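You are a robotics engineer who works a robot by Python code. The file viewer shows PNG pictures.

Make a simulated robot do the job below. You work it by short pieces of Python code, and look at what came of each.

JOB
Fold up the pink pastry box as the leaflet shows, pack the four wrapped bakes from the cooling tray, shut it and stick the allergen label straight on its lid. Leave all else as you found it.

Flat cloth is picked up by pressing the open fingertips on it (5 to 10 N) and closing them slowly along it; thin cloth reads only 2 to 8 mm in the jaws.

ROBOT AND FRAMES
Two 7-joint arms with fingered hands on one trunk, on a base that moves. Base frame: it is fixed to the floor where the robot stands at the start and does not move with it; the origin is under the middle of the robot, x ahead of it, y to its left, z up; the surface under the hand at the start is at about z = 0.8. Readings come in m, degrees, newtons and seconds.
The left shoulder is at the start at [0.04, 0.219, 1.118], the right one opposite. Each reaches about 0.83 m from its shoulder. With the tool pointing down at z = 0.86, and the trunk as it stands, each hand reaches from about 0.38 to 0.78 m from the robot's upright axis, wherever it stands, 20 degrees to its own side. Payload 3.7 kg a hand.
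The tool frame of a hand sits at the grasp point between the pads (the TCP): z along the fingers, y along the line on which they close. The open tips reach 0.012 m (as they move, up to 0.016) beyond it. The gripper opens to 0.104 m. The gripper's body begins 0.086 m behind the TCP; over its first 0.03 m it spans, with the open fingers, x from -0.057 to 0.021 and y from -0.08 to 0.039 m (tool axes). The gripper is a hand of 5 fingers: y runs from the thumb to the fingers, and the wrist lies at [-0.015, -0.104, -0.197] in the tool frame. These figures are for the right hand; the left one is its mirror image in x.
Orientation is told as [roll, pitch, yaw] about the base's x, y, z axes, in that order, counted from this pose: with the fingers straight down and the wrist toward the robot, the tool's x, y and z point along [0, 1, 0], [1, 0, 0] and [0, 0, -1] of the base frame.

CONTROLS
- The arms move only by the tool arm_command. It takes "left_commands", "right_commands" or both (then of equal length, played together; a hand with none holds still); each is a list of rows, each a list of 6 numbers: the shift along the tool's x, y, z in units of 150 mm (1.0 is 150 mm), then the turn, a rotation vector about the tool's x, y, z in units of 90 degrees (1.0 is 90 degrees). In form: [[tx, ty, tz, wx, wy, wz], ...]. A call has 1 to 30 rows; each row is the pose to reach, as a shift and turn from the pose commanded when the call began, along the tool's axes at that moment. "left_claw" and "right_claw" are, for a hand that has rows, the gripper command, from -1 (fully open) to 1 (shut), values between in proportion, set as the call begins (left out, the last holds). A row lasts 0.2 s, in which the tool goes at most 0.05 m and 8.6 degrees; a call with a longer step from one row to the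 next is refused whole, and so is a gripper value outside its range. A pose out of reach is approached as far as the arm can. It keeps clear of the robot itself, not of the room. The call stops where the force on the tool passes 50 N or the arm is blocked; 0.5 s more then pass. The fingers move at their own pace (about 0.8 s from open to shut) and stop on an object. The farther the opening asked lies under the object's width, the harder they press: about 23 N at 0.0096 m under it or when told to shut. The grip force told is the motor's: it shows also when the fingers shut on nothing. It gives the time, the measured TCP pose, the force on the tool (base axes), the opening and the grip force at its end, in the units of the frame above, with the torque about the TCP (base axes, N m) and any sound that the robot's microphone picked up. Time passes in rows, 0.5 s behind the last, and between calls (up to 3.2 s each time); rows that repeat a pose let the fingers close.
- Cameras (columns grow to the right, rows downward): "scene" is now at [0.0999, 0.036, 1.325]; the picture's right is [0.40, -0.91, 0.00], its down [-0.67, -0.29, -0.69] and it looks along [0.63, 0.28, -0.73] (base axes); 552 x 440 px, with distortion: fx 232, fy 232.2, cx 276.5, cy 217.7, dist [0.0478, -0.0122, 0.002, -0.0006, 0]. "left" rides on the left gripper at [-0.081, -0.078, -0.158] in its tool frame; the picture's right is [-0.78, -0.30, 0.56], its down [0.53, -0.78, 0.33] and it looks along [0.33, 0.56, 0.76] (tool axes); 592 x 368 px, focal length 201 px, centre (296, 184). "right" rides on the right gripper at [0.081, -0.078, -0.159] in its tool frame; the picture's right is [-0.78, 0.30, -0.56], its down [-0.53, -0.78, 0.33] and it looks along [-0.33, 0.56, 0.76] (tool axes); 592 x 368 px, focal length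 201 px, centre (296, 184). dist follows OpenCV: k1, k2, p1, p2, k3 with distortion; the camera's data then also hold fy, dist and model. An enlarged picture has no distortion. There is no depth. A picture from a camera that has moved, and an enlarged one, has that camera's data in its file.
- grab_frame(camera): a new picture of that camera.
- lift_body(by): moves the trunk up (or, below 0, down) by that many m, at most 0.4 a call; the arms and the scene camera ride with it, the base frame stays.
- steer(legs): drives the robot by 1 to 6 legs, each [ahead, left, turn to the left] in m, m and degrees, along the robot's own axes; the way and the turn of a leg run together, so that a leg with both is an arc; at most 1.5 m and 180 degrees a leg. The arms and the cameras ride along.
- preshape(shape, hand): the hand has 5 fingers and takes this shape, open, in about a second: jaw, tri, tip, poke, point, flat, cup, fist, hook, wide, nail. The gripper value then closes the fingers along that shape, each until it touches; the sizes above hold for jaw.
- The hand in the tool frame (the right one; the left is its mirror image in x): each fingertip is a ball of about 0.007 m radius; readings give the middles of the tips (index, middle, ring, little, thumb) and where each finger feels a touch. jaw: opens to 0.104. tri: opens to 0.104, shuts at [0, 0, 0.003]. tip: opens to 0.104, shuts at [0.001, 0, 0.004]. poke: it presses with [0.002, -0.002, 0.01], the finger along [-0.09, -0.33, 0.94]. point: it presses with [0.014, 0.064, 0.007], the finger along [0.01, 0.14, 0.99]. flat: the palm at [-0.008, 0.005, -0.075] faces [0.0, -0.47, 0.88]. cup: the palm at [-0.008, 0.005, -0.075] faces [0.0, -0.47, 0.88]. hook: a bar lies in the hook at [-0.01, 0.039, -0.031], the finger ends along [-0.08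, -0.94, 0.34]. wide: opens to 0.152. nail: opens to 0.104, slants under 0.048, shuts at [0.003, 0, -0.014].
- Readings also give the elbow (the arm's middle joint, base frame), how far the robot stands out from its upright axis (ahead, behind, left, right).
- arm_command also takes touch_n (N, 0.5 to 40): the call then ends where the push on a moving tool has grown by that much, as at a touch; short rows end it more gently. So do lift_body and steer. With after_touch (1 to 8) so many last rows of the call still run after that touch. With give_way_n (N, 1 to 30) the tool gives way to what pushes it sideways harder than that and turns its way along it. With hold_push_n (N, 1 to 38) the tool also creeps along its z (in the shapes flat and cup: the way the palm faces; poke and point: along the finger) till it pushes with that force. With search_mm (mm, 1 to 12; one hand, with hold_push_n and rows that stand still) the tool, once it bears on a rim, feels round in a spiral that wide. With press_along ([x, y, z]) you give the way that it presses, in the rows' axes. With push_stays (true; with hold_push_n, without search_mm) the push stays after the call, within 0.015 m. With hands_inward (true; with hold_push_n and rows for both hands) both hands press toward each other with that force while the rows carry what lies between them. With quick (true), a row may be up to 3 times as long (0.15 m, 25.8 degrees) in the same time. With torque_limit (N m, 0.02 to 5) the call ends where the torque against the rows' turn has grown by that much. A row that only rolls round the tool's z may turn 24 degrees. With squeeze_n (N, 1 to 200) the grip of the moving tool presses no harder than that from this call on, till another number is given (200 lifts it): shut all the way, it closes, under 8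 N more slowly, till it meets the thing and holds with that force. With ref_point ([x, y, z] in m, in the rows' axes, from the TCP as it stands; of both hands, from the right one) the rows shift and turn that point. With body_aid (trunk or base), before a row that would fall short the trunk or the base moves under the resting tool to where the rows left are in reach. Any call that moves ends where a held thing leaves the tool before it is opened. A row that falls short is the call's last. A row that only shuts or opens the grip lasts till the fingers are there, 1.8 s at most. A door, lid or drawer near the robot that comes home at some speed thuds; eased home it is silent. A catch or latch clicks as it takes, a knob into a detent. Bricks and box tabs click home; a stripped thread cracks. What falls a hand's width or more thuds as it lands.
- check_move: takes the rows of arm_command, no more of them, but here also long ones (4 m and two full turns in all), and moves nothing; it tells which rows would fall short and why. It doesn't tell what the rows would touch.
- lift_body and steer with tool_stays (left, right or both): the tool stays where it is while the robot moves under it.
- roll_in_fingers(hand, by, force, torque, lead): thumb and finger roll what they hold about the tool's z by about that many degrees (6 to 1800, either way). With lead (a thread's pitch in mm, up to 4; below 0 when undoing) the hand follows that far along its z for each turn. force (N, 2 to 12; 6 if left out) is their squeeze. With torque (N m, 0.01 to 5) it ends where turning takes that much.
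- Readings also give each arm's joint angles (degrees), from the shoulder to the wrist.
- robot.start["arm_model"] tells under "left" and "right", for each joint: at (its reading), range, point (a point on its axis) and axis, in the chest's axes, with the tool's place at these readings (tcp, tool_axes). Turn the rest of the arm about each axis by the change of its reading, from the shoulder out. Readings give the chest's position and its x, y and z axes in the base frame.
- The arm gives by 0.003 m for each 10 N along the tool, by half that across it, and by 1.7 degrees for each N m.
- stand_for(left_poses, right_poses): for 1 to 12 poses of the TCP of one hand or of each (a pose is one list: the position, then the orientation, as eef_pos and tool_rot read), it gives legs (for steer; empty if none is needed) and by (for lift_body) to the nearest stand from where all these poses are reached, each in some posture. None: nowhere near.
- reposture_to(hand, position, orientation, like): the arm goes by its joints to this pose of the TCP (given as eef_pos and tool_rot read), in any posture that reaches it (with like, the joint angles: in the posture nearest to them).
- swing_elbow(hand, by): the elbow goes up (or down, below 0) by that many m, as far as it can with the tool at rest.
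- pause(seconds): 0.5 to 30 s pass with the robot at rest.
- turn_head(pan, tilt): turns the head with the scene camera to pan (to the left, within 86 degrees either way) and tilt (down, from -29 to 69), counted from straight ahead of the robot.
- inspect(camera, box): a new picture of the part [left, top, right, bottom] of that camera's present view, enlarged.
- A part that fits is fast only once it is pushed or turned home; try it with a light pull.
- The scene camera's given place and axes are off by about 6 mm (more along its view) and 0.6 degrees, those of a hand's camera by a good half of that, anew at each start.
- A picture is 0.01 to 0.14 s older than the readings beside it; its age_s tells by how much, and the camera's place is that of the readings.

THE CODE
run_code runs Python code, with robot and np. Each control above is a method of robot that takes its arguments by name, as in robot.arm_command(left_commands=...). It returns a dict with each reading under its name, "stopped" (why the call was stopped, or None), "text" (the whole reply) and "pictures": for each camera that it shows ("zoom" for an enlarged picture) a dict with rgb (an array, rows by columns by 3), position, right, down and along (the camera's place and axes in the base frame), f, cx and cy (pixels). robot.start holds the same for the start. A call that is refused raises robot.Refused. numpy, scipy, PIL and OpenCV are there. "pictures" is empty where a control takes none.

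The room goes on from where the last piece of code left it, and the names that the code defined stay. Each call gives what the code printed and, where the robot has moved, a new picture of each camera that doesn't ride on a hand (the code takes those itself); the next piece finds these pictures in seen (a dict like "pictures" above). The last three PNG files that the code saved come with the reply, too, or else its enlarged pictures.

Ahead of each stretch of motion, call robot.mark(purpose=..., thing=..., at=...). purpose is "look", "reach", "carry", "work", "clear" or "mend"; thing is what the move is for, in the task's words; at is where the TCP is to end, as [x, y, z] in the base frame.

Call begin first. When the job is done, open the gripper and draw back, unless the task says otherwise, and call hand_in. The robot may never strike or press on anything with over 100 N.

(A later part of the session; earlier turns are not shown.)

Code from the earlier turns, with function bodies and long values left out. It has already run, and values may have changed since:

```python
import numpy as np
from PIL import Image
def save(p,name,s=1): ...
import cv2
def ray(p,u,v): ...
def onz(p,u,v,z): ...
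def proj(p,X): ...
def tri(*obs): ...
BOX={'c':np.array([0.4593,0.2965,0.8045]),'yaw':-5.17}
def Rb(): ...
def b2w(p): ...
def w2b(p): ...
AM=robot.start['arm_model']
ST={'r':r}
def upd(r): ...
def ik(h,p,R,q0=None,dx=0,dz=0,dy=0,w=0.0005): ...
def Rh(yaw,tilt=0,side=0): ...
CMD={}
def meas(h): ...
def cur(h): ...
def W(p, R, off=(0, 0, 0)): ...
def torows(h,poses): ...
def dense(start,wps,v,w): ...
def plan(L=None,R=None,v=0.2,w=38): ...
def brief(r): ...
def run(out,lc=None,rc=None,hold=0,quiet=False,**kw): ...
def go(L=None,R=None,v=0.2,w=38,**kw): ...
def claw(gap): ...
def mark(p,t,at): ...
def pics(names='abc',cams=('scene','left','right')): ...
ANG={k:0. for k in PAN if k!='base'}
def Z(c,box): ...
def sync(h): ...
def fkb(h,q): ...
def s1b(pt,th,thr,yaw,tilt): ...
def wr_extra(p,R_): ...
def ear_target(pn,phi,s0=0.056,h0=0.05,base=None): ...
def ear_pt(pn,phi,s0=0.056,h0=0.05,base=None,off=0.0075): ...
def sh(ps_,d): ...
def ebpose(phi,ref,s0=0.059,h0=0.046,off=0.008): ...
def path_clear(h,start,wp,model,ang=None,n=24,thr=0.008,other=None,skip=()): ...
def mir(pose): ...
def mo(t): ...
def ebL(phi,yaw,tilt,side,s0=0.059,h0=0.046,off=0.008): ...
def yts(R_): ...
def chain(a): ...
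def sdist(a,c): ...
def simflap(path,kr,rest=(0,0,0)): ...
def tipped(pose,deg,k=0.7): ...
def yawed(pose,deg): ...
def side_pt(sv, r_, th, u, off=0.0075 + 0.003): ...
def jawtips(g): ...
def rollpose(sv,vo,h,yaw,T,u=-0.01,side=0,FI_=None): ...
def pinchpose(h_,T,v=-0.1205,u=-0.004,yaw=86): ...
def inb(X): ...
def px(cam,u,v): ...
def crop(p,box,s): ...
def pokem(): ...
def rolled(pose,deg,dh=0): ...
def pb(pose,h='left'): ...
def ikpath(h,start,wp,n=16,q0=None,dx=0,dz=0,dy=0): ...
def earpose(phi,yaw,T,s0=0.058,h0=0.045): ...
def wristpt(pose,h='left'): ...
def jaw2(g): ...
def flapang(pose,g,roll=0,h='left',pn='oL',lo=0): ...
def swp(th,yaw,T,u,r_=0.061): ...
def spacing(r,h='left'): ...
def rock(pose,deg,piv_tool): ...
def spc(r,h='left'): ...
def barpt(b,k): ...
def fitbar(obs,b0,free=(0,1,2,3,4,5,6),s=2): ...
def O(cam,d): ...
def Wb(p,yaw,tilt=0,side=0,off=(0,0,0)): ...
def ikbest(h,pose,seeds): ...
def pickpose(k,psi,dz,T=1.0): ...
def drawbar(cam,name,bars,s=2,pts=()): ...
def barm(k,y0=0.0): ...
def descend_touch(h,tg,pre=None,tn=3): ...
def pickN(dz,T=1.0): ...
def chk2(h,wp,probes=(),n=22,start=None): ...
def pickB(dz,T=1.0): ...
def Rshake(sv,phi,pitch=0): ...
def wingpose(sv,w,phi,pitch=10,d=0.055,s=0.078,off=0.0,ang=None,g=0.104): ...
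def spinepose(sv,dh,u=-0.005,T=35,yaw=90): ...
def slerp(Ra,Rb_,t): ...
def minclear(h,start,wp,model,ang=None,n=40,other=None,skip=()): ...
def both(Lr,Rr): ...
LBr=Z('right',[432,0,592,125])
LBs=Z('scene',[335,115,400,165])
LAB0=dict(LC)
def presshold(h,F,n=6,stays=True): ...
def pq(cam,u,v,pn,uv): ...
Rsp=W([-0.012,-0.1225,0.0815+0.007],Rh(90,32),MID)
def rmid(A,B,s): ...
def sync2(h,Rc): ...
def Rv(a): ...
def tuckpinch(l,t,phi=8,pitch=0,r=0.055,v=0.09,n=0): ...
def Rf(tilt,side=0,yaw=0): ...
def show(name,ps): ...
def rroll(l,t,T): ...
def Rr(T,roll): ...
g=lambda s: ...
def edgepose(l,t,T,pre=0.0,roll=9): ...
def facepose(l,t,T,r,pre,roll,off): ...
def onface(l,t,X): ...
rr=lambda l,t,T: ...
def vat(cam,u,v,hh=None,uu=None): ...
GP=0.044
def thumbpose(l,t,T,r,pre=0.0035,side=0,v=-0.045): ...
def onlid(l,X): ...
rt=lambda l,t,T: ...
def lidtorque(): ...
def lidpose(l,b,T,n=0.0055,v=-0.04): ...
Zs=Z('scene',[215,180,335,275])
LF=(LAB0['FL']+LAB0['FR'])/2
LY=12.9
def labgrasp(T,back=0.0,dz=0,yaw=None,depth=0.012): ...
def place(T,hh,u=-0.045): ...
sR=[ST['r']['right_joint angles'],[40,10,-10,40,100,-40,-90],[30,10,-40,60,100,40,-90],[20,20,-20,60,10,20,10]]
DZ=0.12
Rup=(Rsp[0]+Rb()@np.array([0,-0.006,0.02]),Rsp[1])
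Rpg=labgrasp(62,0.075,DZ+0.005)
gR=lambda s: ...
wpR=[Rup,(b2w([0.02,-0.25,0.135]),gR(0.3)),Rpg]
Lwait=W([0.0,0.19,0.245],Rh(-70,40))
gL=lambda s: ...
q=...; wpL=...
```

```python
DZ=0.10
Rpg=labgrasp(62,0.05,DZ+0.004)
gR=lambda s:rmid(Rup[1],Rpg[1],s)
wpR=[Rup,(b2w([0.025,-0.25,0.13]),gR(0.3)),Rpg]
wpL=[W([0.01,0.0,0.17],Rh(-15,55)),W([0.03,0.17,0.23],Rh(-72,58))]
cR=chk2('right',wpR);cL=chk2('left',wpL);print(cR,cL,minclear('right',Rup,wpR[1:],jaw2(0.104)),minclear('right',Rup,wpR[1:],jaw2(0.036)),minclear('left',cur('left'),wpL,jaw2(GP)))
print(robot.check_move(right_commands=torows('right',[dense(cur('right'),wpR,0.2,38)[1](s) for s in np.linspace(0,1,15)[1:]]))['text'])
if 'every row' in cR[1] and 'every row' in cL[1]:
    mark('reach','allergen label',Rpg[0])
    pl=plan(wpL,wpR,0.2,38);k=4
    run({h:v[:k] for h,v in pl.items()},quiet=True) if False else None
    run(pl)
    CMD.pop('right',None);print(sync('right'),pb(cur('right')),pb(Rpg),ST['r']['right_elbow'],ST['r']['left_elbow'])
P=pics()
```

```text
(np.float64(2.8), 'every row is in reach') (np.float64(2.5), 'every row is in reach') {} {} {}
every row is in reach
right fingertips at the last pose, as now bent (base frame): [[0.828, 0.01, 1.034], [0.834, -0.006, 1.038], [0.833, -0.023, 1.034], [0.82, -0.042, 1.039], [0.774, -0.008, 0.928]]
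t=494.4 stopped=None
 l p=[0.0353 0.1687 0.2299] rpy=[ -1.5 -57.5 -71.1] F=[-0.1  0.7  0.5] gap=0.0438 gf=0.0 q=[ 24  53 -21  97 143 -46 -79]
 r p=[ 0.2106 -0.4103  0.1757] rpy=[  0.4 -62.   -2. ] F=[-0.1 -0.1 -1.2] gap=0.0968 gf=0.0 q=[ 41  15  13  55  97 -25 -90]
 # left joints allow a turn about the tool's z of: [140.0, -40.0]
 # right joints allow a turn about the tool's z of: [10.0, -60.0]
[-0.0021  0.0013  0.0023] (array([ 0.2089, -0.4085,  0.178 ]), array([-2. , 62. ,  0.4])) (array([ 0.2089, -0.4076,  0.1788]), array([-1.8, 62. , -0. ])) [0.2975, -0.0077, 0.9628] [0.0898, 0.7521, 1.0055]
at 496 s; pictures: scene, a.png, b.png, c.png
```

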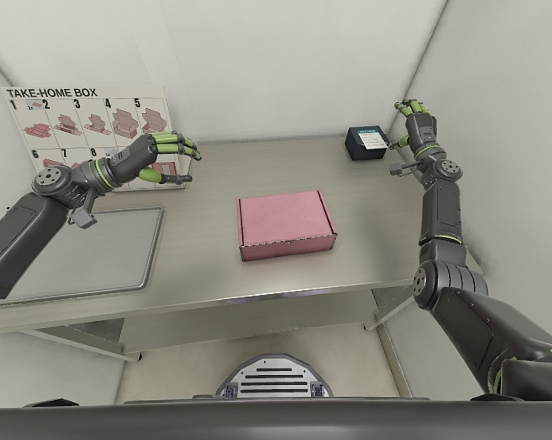

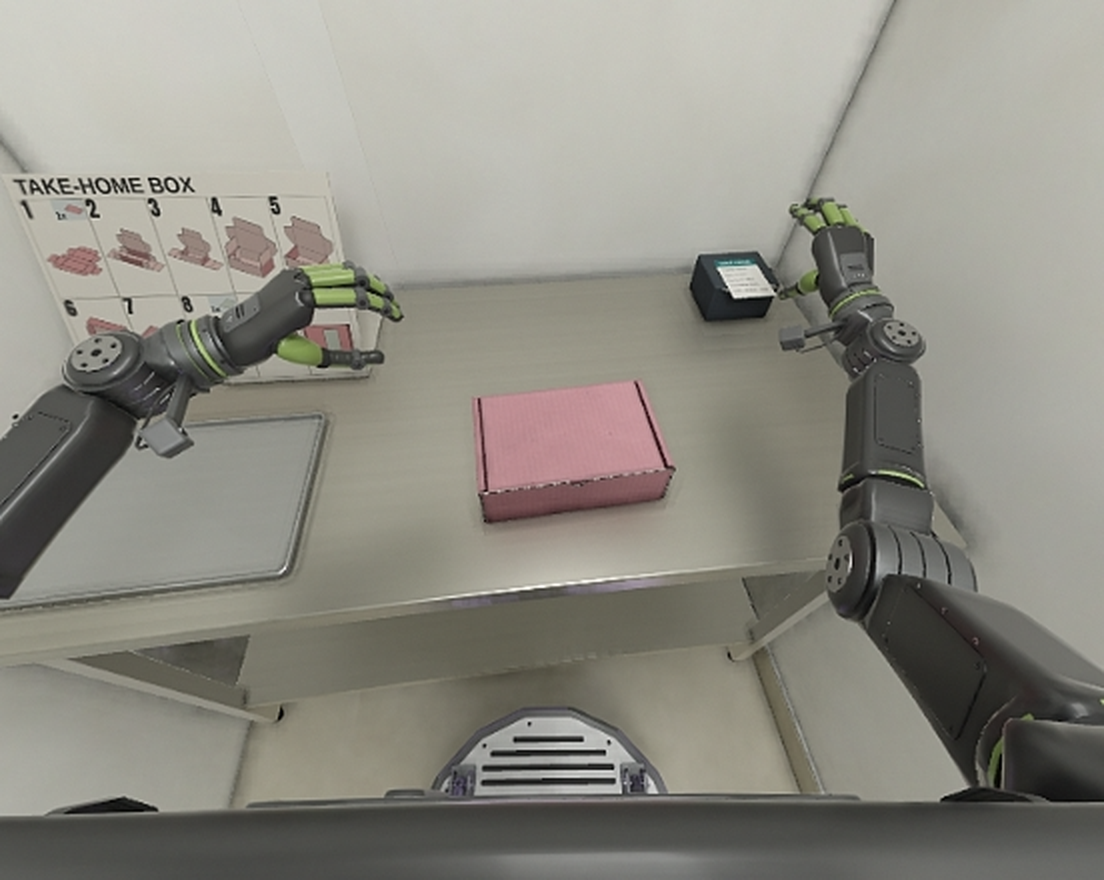

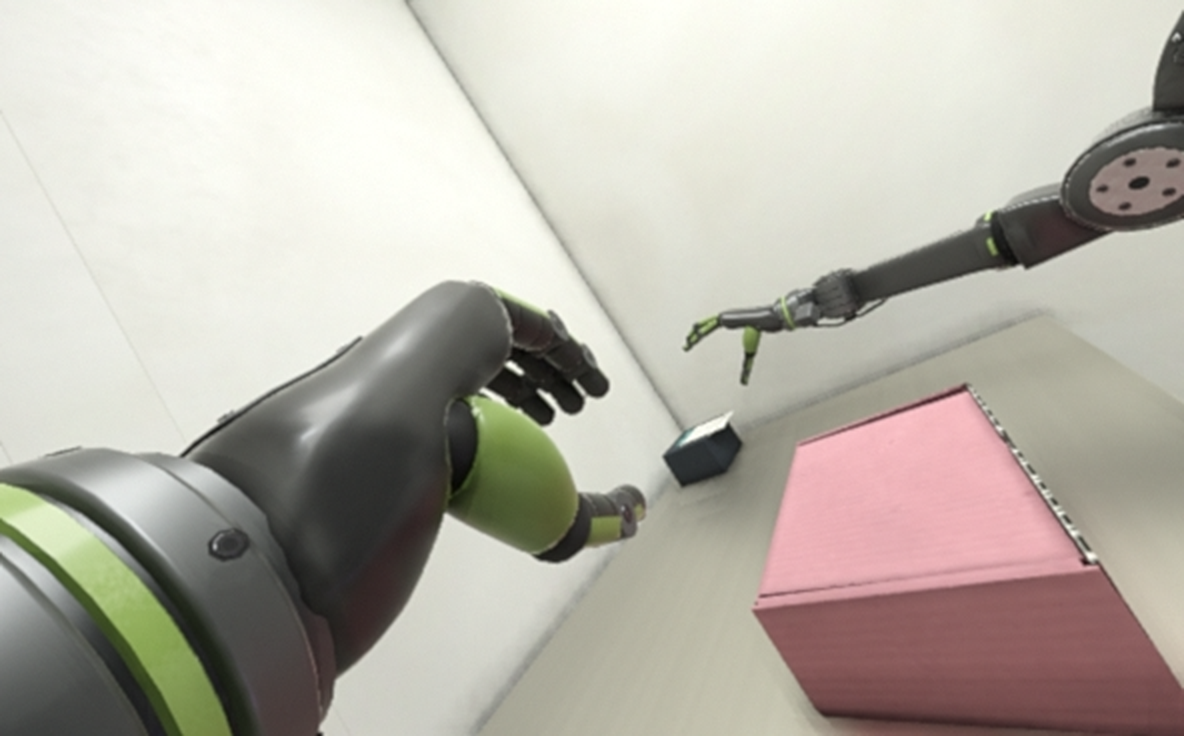

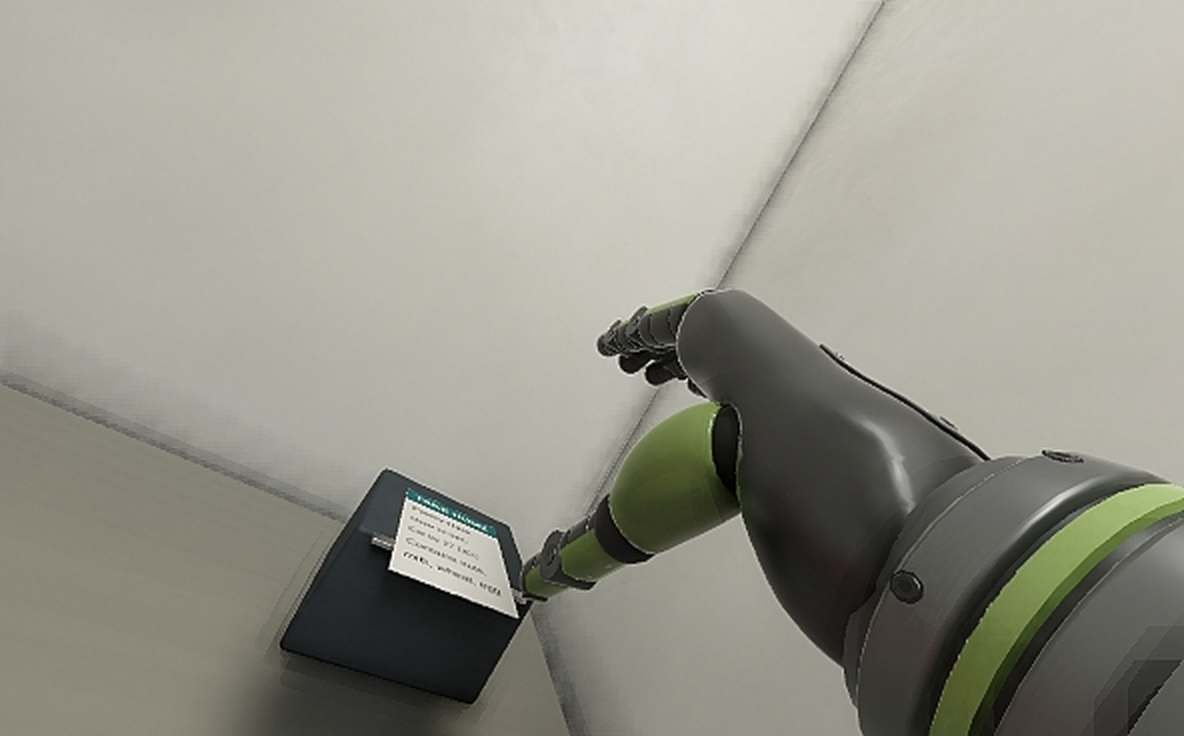

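```python
def onplane(cam,u,v,p0,n):
    o,d=ray(*px(cam,u,v));return o+d*((p0-o)@n)/(d@n)
E_=np.array(ST['r']['right_elbow']);Wr=b2w(wristpt(meas('right'),'right'));n_=np.cross(Wr-E_,[0,0,1])
print('elbow',E_,'wrist',Wr.round(3))
for u,v in [(845,324),(880,306),(930,278),(1030,266),(1120,229)]: print(onplane(P['l'],u,v,E_,n_).round(3))
Zs=Z('scene',[228,178,348,274]); Zr=Z('right',[135,225,285,360]); Zl=Z('left',[370,180,592,368])
save(Zs,'a.png',2); save(Zr,'b.png',2); save(Zl,'c.png',2)
```

```text
elbow [ 0.2975 -0.0077  0.9628] wrist [ 0.588 -0.069  0.98 ]
[ 0.607 -0.073  0.935]
[ 0.549 -0.061  0.94 ]
[ 0.48  -0.046  0.948]
[ 0.399 -0.029  0.916]
[ 0.334 -0.015  0.919]
at 498 s; pictures: a.png, b.png, c.png
```

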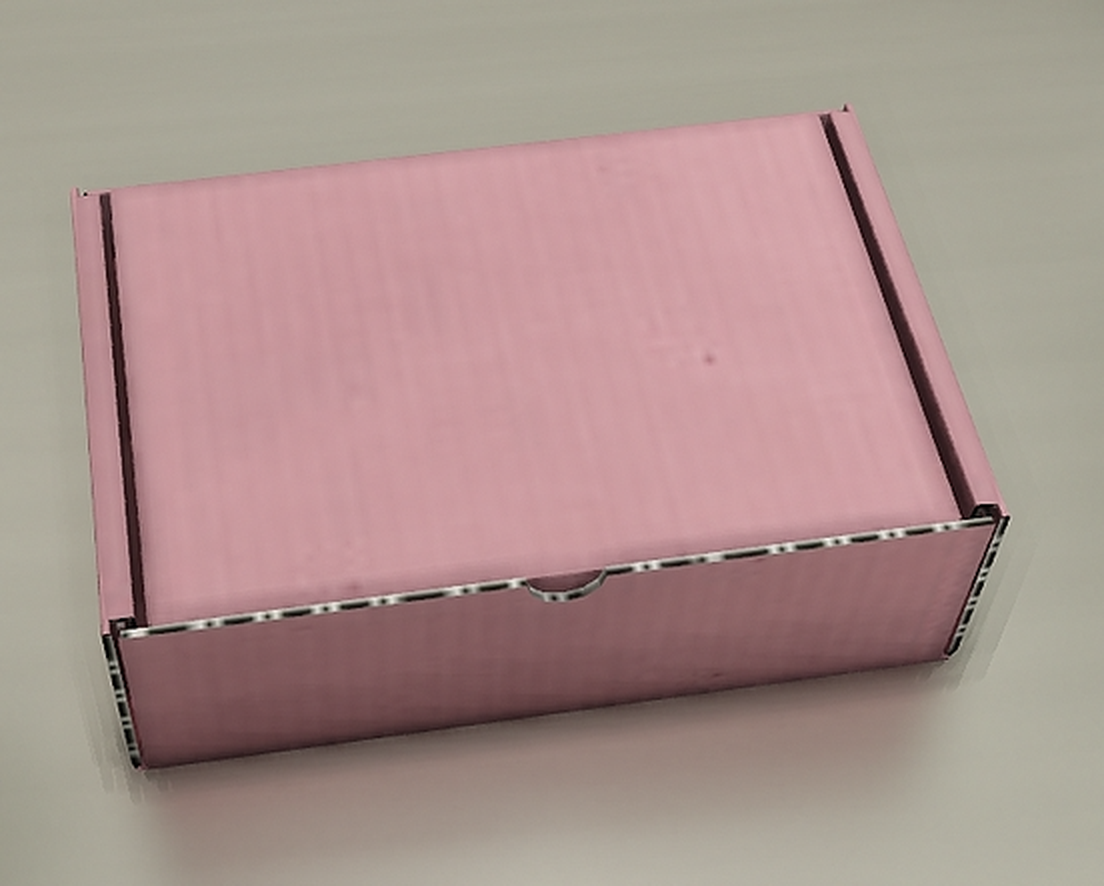

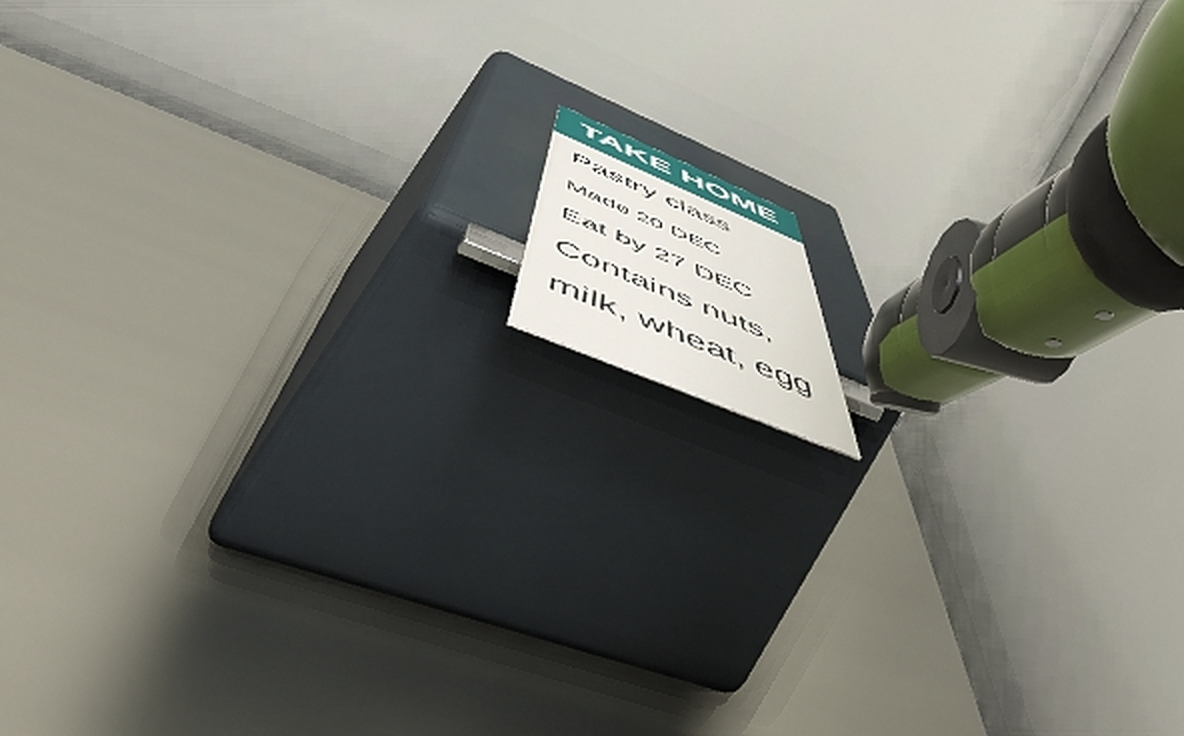

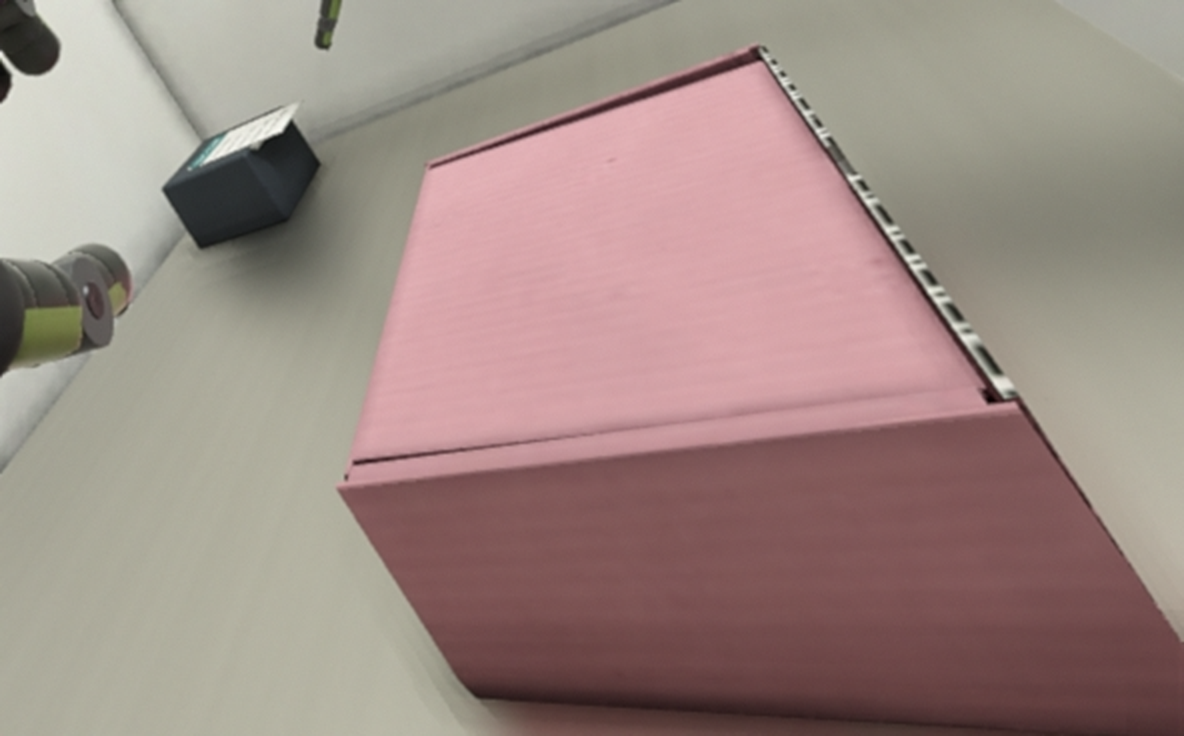

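```python
cs={}
for n,a,b in [('BL',(74,190),(340,488)),('BR',(849,107),(428,164)),('FL',(105,634),(1017,402)),('FR',(1009,517),(760,46))]:
    X,res=tri(px(Zs,*a),px(Zl,*b));cs[n]=onz(*px(Zs,*a),0.8035+0.0775);print(n,w2b(X).round(4),res,w2b(cs[n]).round(4),w2b(onz(*px(Zl,*b),0.881)).round(4))
cc=np.mean(list(cs.values()),0);d=(cs['BL']-cs['BR'])+(cs['FL']-cs['FR']);yw=np.degrees(np.arctan2(d[1],d[0]))-90
print(cc,yw)
LAB={}
for n,a,b,c_ in [('BL',(367,291),(370,277),(557,105)),('BR',(762,22),(701,259),(792,212)),('FR',(1052,166),(903,571),(861,459)),('FL',(486,480),(546,593),(507,323))]:
    X,res=tri(px(LBr,*a),px(LBs,*b),px(Zr,*c_));X2,r2=tri(px(LBr,*a),px(Zr,*c_));LAB[n]=X;print(n,X.round(4),res,X2.round(4),r2)
for a,b in [('FL','BL'),('FR','BR'),('FR','FL'),('BR','BL')]:
    d=LAB[b]-LAB[a];print(a,b,np.linalg.norm(d).round(4),np.degrees(np.arctan2(d[1],d[0])).round(2))
LF=(LAB['FL']+LAB['FR'])/2
for dz in (0.07,0.08,0.09,0.1):
    q,e,ed,J=ik('right',*labgrasp(62),dz=-dz)
    print(dz,chk2('right',[labgrasp(62,0,dz)],n=5),q.round(),round(e,4),J[3].round(3))
```

```text
BL [0.072  0.0896 0.076 ] [0.0015, 0.0015] [0.0727 0.0895 0.0775] [0.0685 0.0927 0.0775]
BR [ 0.0756 -0.1581  0.0765] [0.0009, 0.0009] [ 0.0759 -0.1579  0.0775] [ 0.0734 -0.1537  0.0775]
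FL [-0.0896  0.0869  0.0791] [0.0011, 0.0011] [-0.0875  0.0868  0.0775] [-0.0905  0.086   0.0775]
FR [-0.084  -0.1621  0.0763] [0.001, 0.001] [-0.0837 -0.162   0.0775] [-0.0849 -0.1571  0.0775]
[0.4979 0.3035 0.881 ] 15.487568094630618
BL [0.9418 0.07   0.8771] [0.0022, 0.0012, 0.0012] [0.9664 0.0736 0.8681] [0.0004, 0.0004]
BR [ 0.958  -0.004   0.8776] [0.0021, 0.0014, 0.0008] [ 0.9735 -0.0049  0.8726] [0.0007, 0.0007]
FR [ 0.8478 -0.03    0.8767] [0.0016, 0.0014, 0.0005] [ 0.8499 -0.0305  0.8763] [0.0009, 0.0009]
FL [0.8308 0.0445 0.8766] [0.0016, 0.0011, 0.0006] [0.8412 0.0456 0.8714] [0.0007, 0.0007]
FL BL 0.1138 12.93
FR BR 0.1132 13.25
FR FL 0.0764 102.85
BR BL 0.0758 102.42
0.07 (np.float64(0.3), 'right hand would fall short: row 5 (row 5: the arm is stretched; short by 0.005 m and 0.0 degrees; the last pose is in reach with the trunk moved by -0.05 m; with body_ai') [  64.   15.   25.    8.  118.  -36. -138.] 0.001 [ 0.365 -0.001  0.99 ]
0.08 (np.float64(0.3), 'every row is in reach') [  61.   14.   28.   15.  110.  -35. -131.] 0.0 [0.361 0.006 0.967]
0.09 (np.float64(0.3), 'every row is in reach') [  59.   13.   25.   22.  108.  -33. -123.] 0.0 [0.356 0.011 0.945]
0.1 (np.float64(0.3), 'every row is in reach') [  58.   13.   23.   26.  106.  -31. -118.] 0.0 [0.353 0.013 0.929]
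at 500 s; pictures: scene
```

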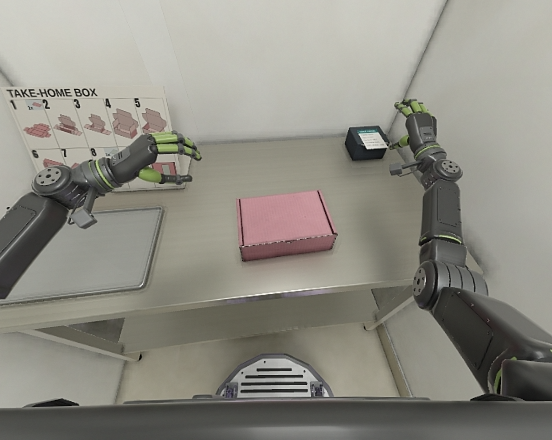

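```python
BOX['c']=np.array([0.4979,0.3035,0.8035])+np.array([0.002*np.cos(np.radians(15.5)),0.002*np.sin(np.radians(15.5)),0]);BOX['yaw']=15.5
G0=labgrasp(62,0.0,0.0)
mark('reach','allergen label',G0[0])
r=upd(robot.lift_body(by=-0.09));brief(r)
for h in ('left','right'): CMD.pop(h,None);print(sync(h))
print(meas('right')[0],ST['r']['right_elbow'])
G1=labgrasp(62,0.012,0.0)
c=chk2('right',[G1,G0],n=6);print(c)
if 'every row' in c[1] and not r['stopped']:
    go(R=[G1],v=0.06,rc=claw(0.034))
p,R_=meas('right');print((p+np.array(ST['r']['right_fingertips'])@R_.T).round(4),G1[0],p)
Zr=Z('right',[190,110,390,290]); Zs=Z('scene',[335,125,425,215]); Zl=Z('left',[320,170,400,250])
def dl(cam,name,L4,extra=()):
    im=cv2.resize(cam['rgb'],None,fx=2,fy=2,interpolation=cv2.INTER_CUBIC)
    cv2.polylines(im,[((proj(cam,np.array(L4))+0.5)*16-4).astype(np.int32)],True,(255,0,0),1,cv2.LINE_AA,3)
    for X in extra:
        u,v=(proj(cam,X)[0]+0.5)*2;cv2.drawMarker(im,(int(u),int(v)),(0,255,255),cv2.MARKER_CROSS,14,1)
    Image.fromarray(im).save(name)
L4=[LAB[k] for k in ('BL','BR','FR','FL')];tp=p+np.array(ST['r']['right_fingertips'])@R_.T
dl(Zr,'a.png',L4,tp);dl(Zs,'b.png',L4,tp);dl(Zl,'c.png',L4,tp)
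```

```text
t=502.1 stopped=None
 l p=[0.0419 0.2044 0.1416] rpy=[ -1.4 -57.5 -71.9] F=[ 0.1 -0.8 -0.3] gap=0.0438 gf=0.0 q=[ 24  53 -21  97 142 -46 -78]
 r p=[ 0.2085 -0.3772  0.0872] rpy=[  0.3 -61.9  -2.8] F=[-0.8 -0.6  0.7] gap=0.0968 gf=0.1 q=[ 41  16  13  54  98 -25 -91]
[-0.0023 -0.0012 -0.0008]
[-0.0005  0.0002 -0.001 ]
[ 0.8015 -0.0037  0.8907] [0.3, -0.0057, 0.8734]
(np.float64(0.3), 'every row is in reach')
t=504.4 stopped=None
 l p=[0.0418 0.2047 0.1398] rpy=[ -1.5 -57.5 -71.9] F=[1.1 0.3 0.2] gap=0.0438 gf=0.0 q=[ 24  52 -21  97 142 -46 -78]
 r p=[ 0.2443 -0.3755  0.0739] rpy=[  0.3 -61.9  -2.8] F=[-0.3  0.6 -0.2] gap=0.0340 gf=0.0 q=[  52   12   20   35  105  -30 -112]
 # right joints allow a turn about the tool's z of: [140.0, -20.0]
[[ 0.8487  0.0167  0.8965]
 [ 0.8528 -0.0001  0.8973]
 [ 0.8537 -0.0159  0.8994]
 [ 0.8472 -0.0339  0.9063]
 [ 0.8265  0.005   0.8547]] [0.8368 0.0067 0.878 ] [0.8356 0.0075 0.8774]
at 504 s; pictures: scene, a.png, b.png, c.png
```

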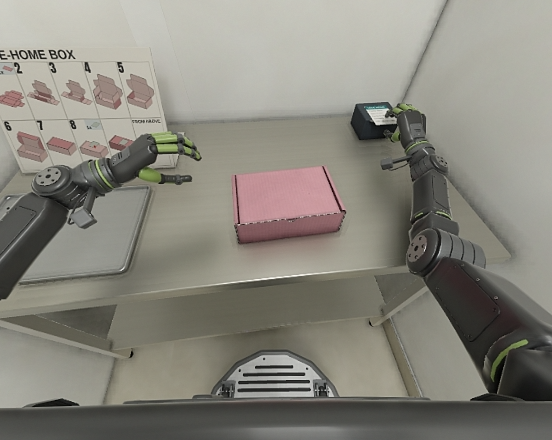

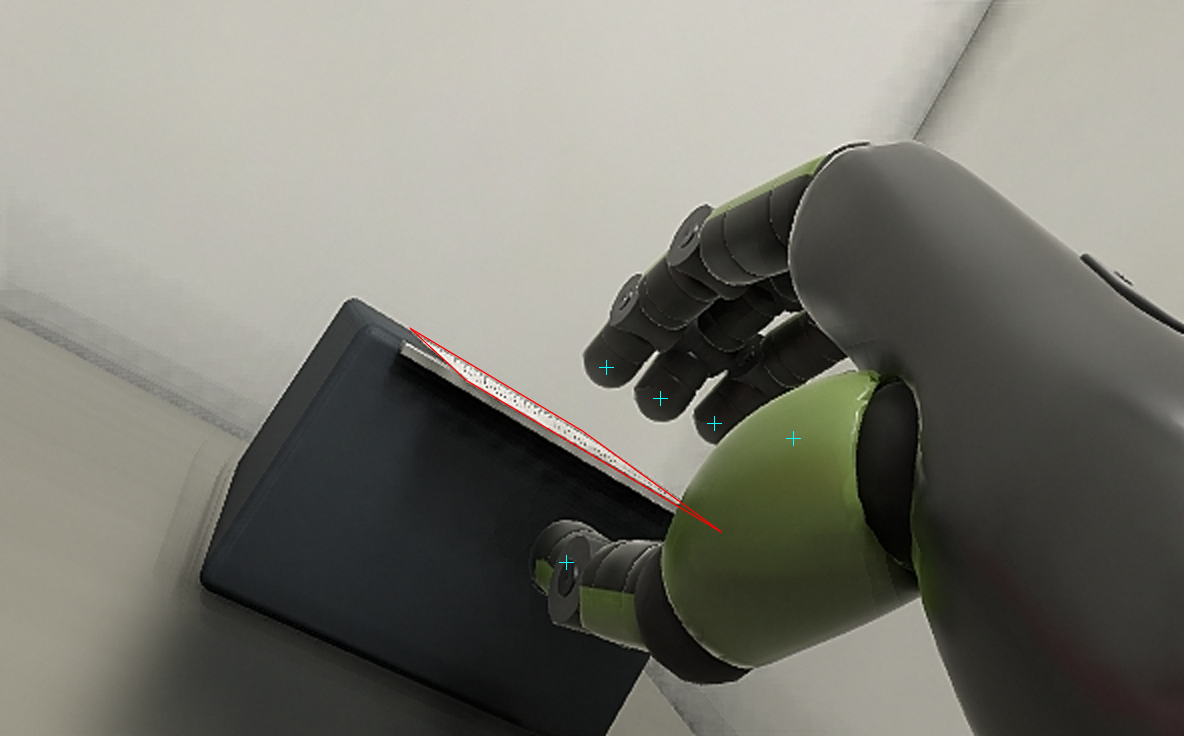

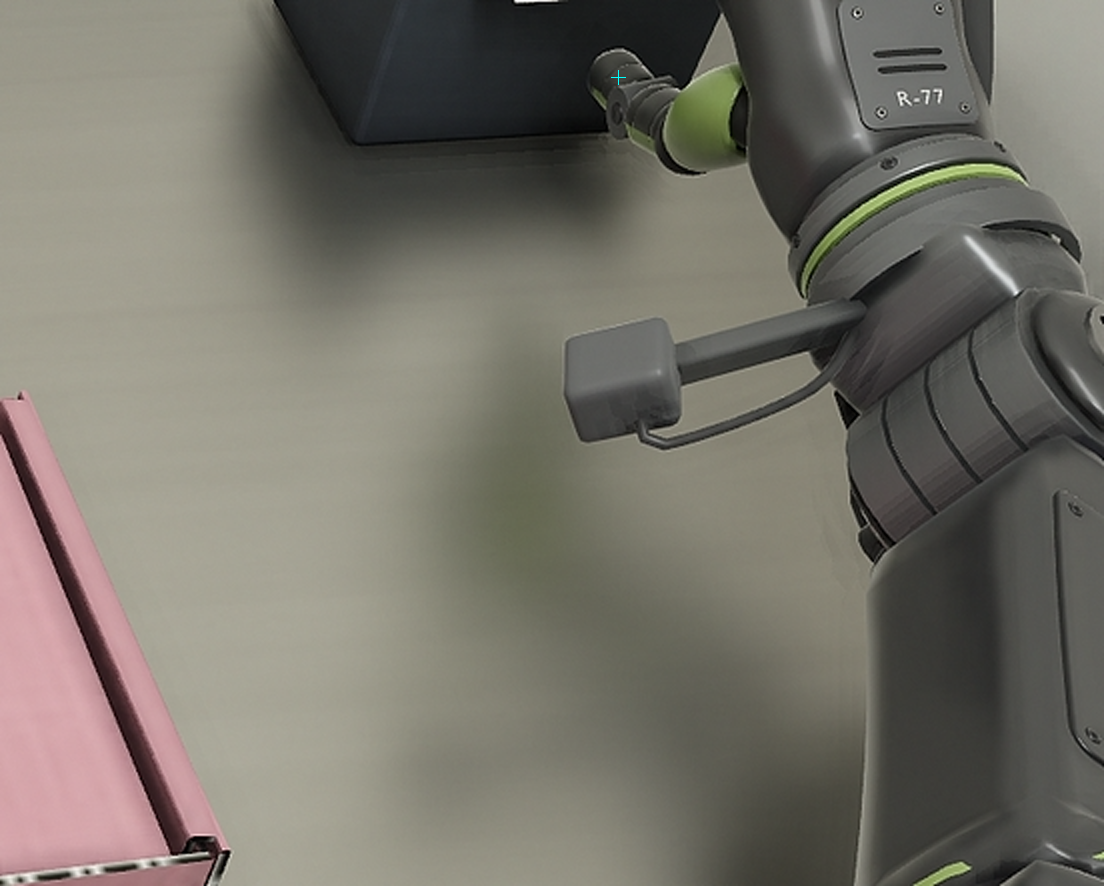

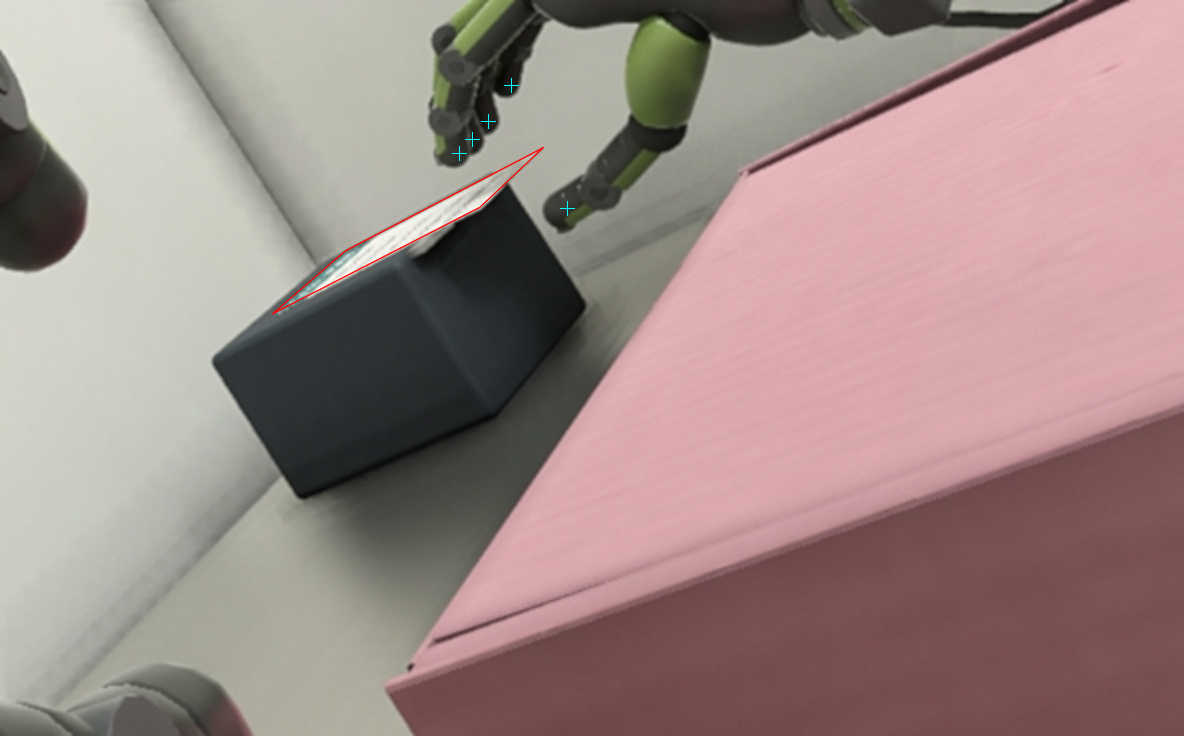

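```python
G0=labgrasp(62.5,0.0,0.0003,depth=0.0155)
c=chk2('right',[G0],n=4);print(c)
if 'every row' in c[1]:
    mark('reach','allergen label',G0[0])
    go(R=[G0],v=0.05,quiet=True)
    print(meas('right')[0],G0[0])
    r=upd(robot.arm_command(right_commands=[[0]*6],right_claw=1.0,squeeze_n=15));brief(r)
p,R_=meas('right');tp=p+np.array(ST['r']['right_fingertips'])@R_.T;print(ST['r']['right_fingertips'],tp.round(4))
Zr=Z('right',[190,110,390,290]); Zs=Z('scene',[340,85,430,160]); Zl=Z('left',[320,170,400,250])
dl(Zr,'a.png',L4,tp);dl(Zs,'b.png',L4,tp);dl(Zl,'c.png',L4,tp)
```

```text
(np.float64(0.1), 'every row is in reach')
[0.851  0.0099 0.8775] [0.8518 0.0101 0.8783]
t=507.3 stopped=None
 l p=[0.0419 0.2049 0.1398] rpy=[ -1.5 -57.5 -71.9] F=[-0.3 -0.2  0.4] gap=0.0438 gf=0.0 q=[ 24  52 -21  97 142 -46 -78]
 r p=[ 0.2596 -0.376   0.0754] rpy=[ -0.2 -62.8  -2.7] F=[ 1.4 -0.4  2.7] gap=0.0010 gf=14.7 q=[  59   13   26   21  109  -34 -126]
 # left_mean force: [-0.03, 0.12, -0.01]
 # right_mean force: [0.13, 0.16, 0.71]
 # right_touch: [[0.0059, 0.0012, 0.0064], [-0.0125, 0.0017, 0.0091], [-0.0277, -0.0013, 0.0031], -, [0.0004, -0.0059, -0.0077]]
 # right joints allow a turn about the tool's z of: [130.0, 0.0]
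[[0.0064, 0.0052, 0.0042], [-0.0097, 0.0043, 0.0032], [-0.0284, 0.0022, 0.0007], [-0.0428, 0.0018, -0.0119], [0.0, -0.0072, 0.0019]] [[ 0.8551  0.0187  0.8816]
 [ 0.8573  0.0027  0.8813]
 [ 0.8583 -0.0163  0.8806]
 [ 0.8503 -0.0328  0.886 ]
 [ 0.8489  0.0107  0.8716]]
at 507 s; pictures: scene, a.png, b.png, c.png
```

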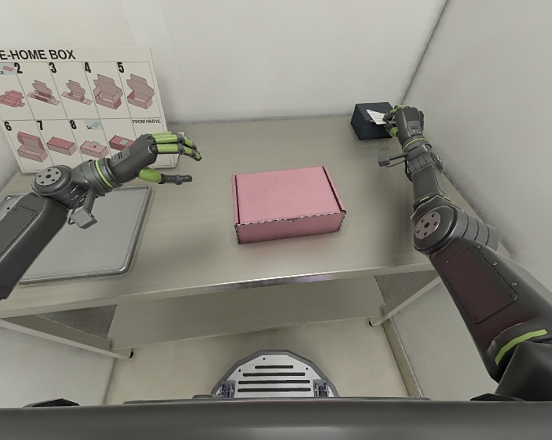

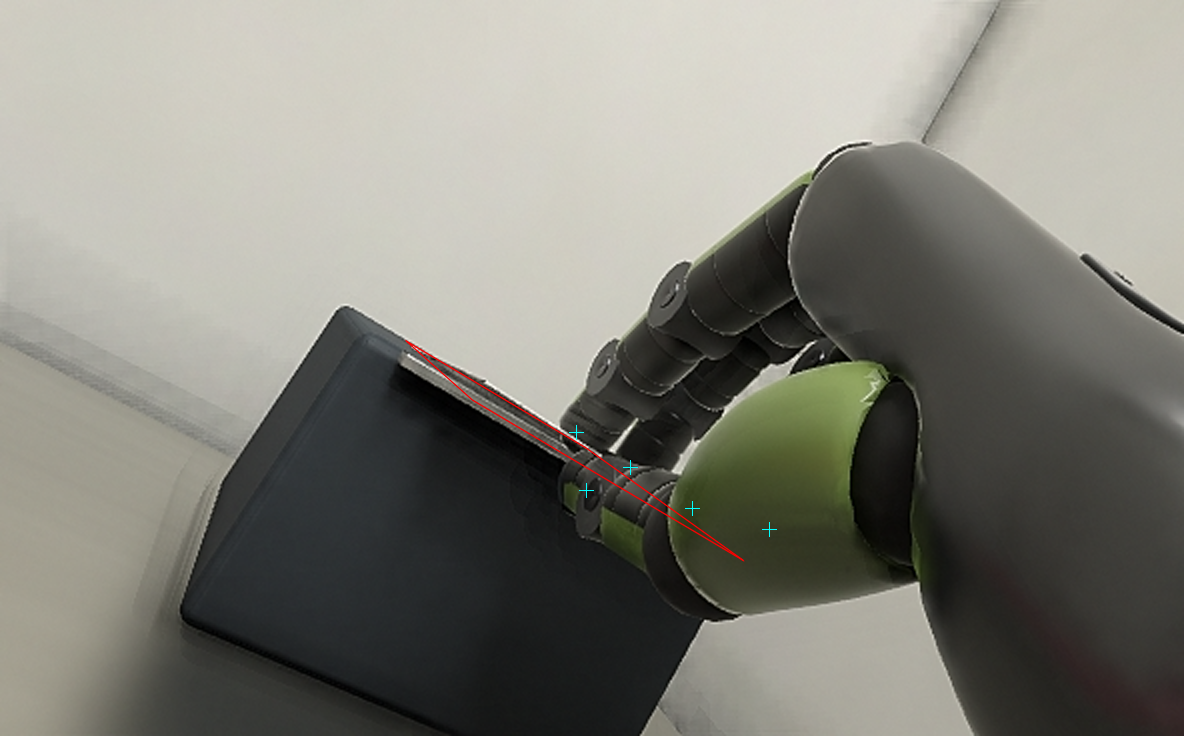

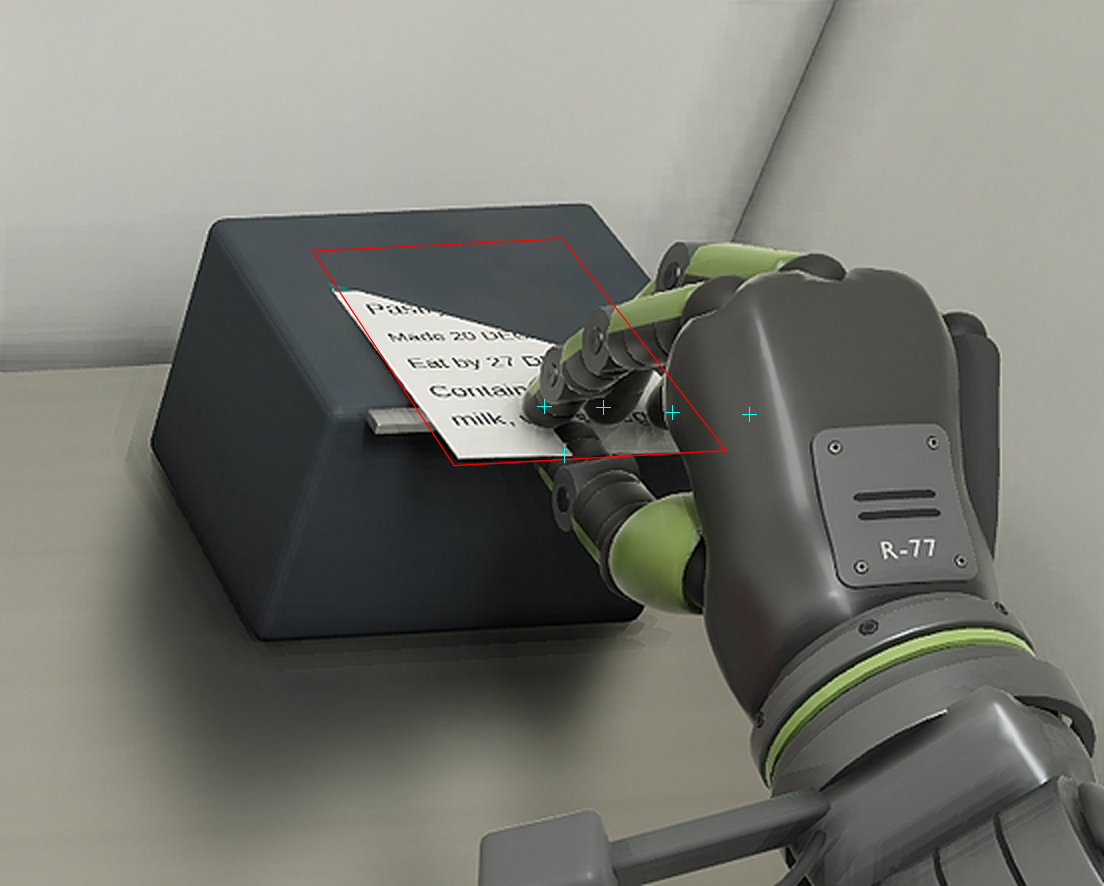

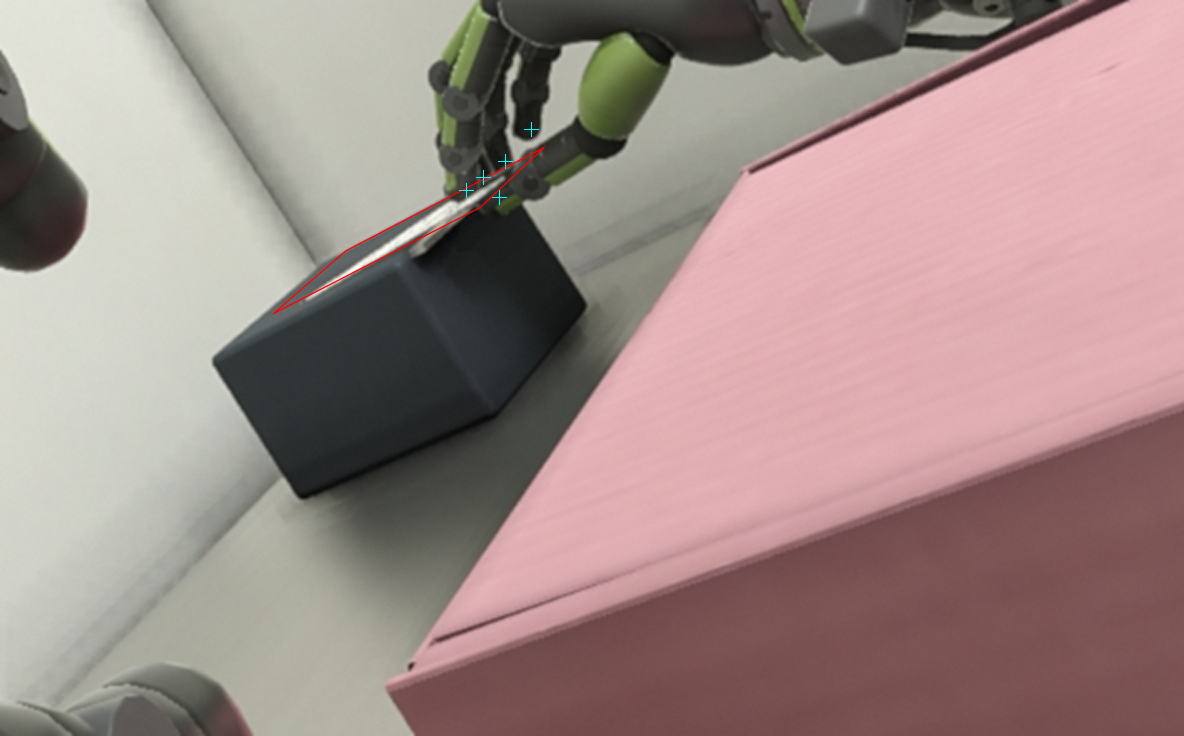

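```python
U1=labgrasp(62.5,0.012,0.035,depth=0.0155);U2=labgrasp(62.5,0.03,0.075,depth=0.0155)
c=chk2('right',[U1,U2],n=6);print(c)
if 'every row' in c[1]:
    mark('work','allergen label: peel it off the dispenser',U2[0])
    ps_=plan(R=[U1,U2],v=0.05)['right']
    r=upd(robot.arm_command(right_commands=torows('right',ps_),touch_n=10));brief(r);CMD.pop('right',None);print(sync('right'))
p,R_=meas('right');tp=p+np.array(ST['r']['right_fingertips'])@R_.T;print(ST['r']['right_fingertips'],tp.round(4))
Zr=Z('right',[190,110,390,290]); Zs=Z('scene',[340,55,450,160]); Zl=Z('left',[310,140,410,250])
save(Zr,'a.png',2);save(Zs,'b.png',2);save(Zl,'c.png',2)
```

```text
(np.float64(0.4), 'every row is in reach')
t=511.0 stopped=None
 l p=[0.0417 0.2045 0.1399] rpy=[ -1.3 -57.5 -71.8] F=[-0.4  0.3  0. ] gap=0.0438 gf=0.1 q=[ 24  52 -21  97 142 -46 -78]
 r p=[ 0.2303 -0.3765  0.1505] rpy=[  0.2 -62.4  -3. ] F=[-0.1  0.4  0.7] gap=0.0000 gf=14.6 q=[ 47  19   4  55  89 -20 -74]
 # right_touch: [[0.0084, 0.0005, 0.0028], [-0.01, -0.0019, 0.0026], [-0.027, -0.0039, -0.0018], -, [-0.0002, -0.0019, 0.003]]
 # right joints allow a turn about the tool's z of: [0.0, -50.0]
[ 0.0002  0.001  -0.0011]
[[0.008, 0.0049, 0.0044], [-0.0108, 0.004, 0.0024], [-0.0279, 0.0011, -0.0013], [-0.0428, 0.0018, -0.0119], [0.0007, -0.0045, 0.0015]] [[ 0.8267  0.012   0.9563]
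 [ 0.8287 -0.0069  0.9564]
 [ 0.8279 -0.0246  0.9555]
 [ 0.8223 -0.0411  0.961 ]
 [ 0.8215  0.0033  0.9493]]
at 511 s; pictures: scene, a.png, b.png, c.png
```

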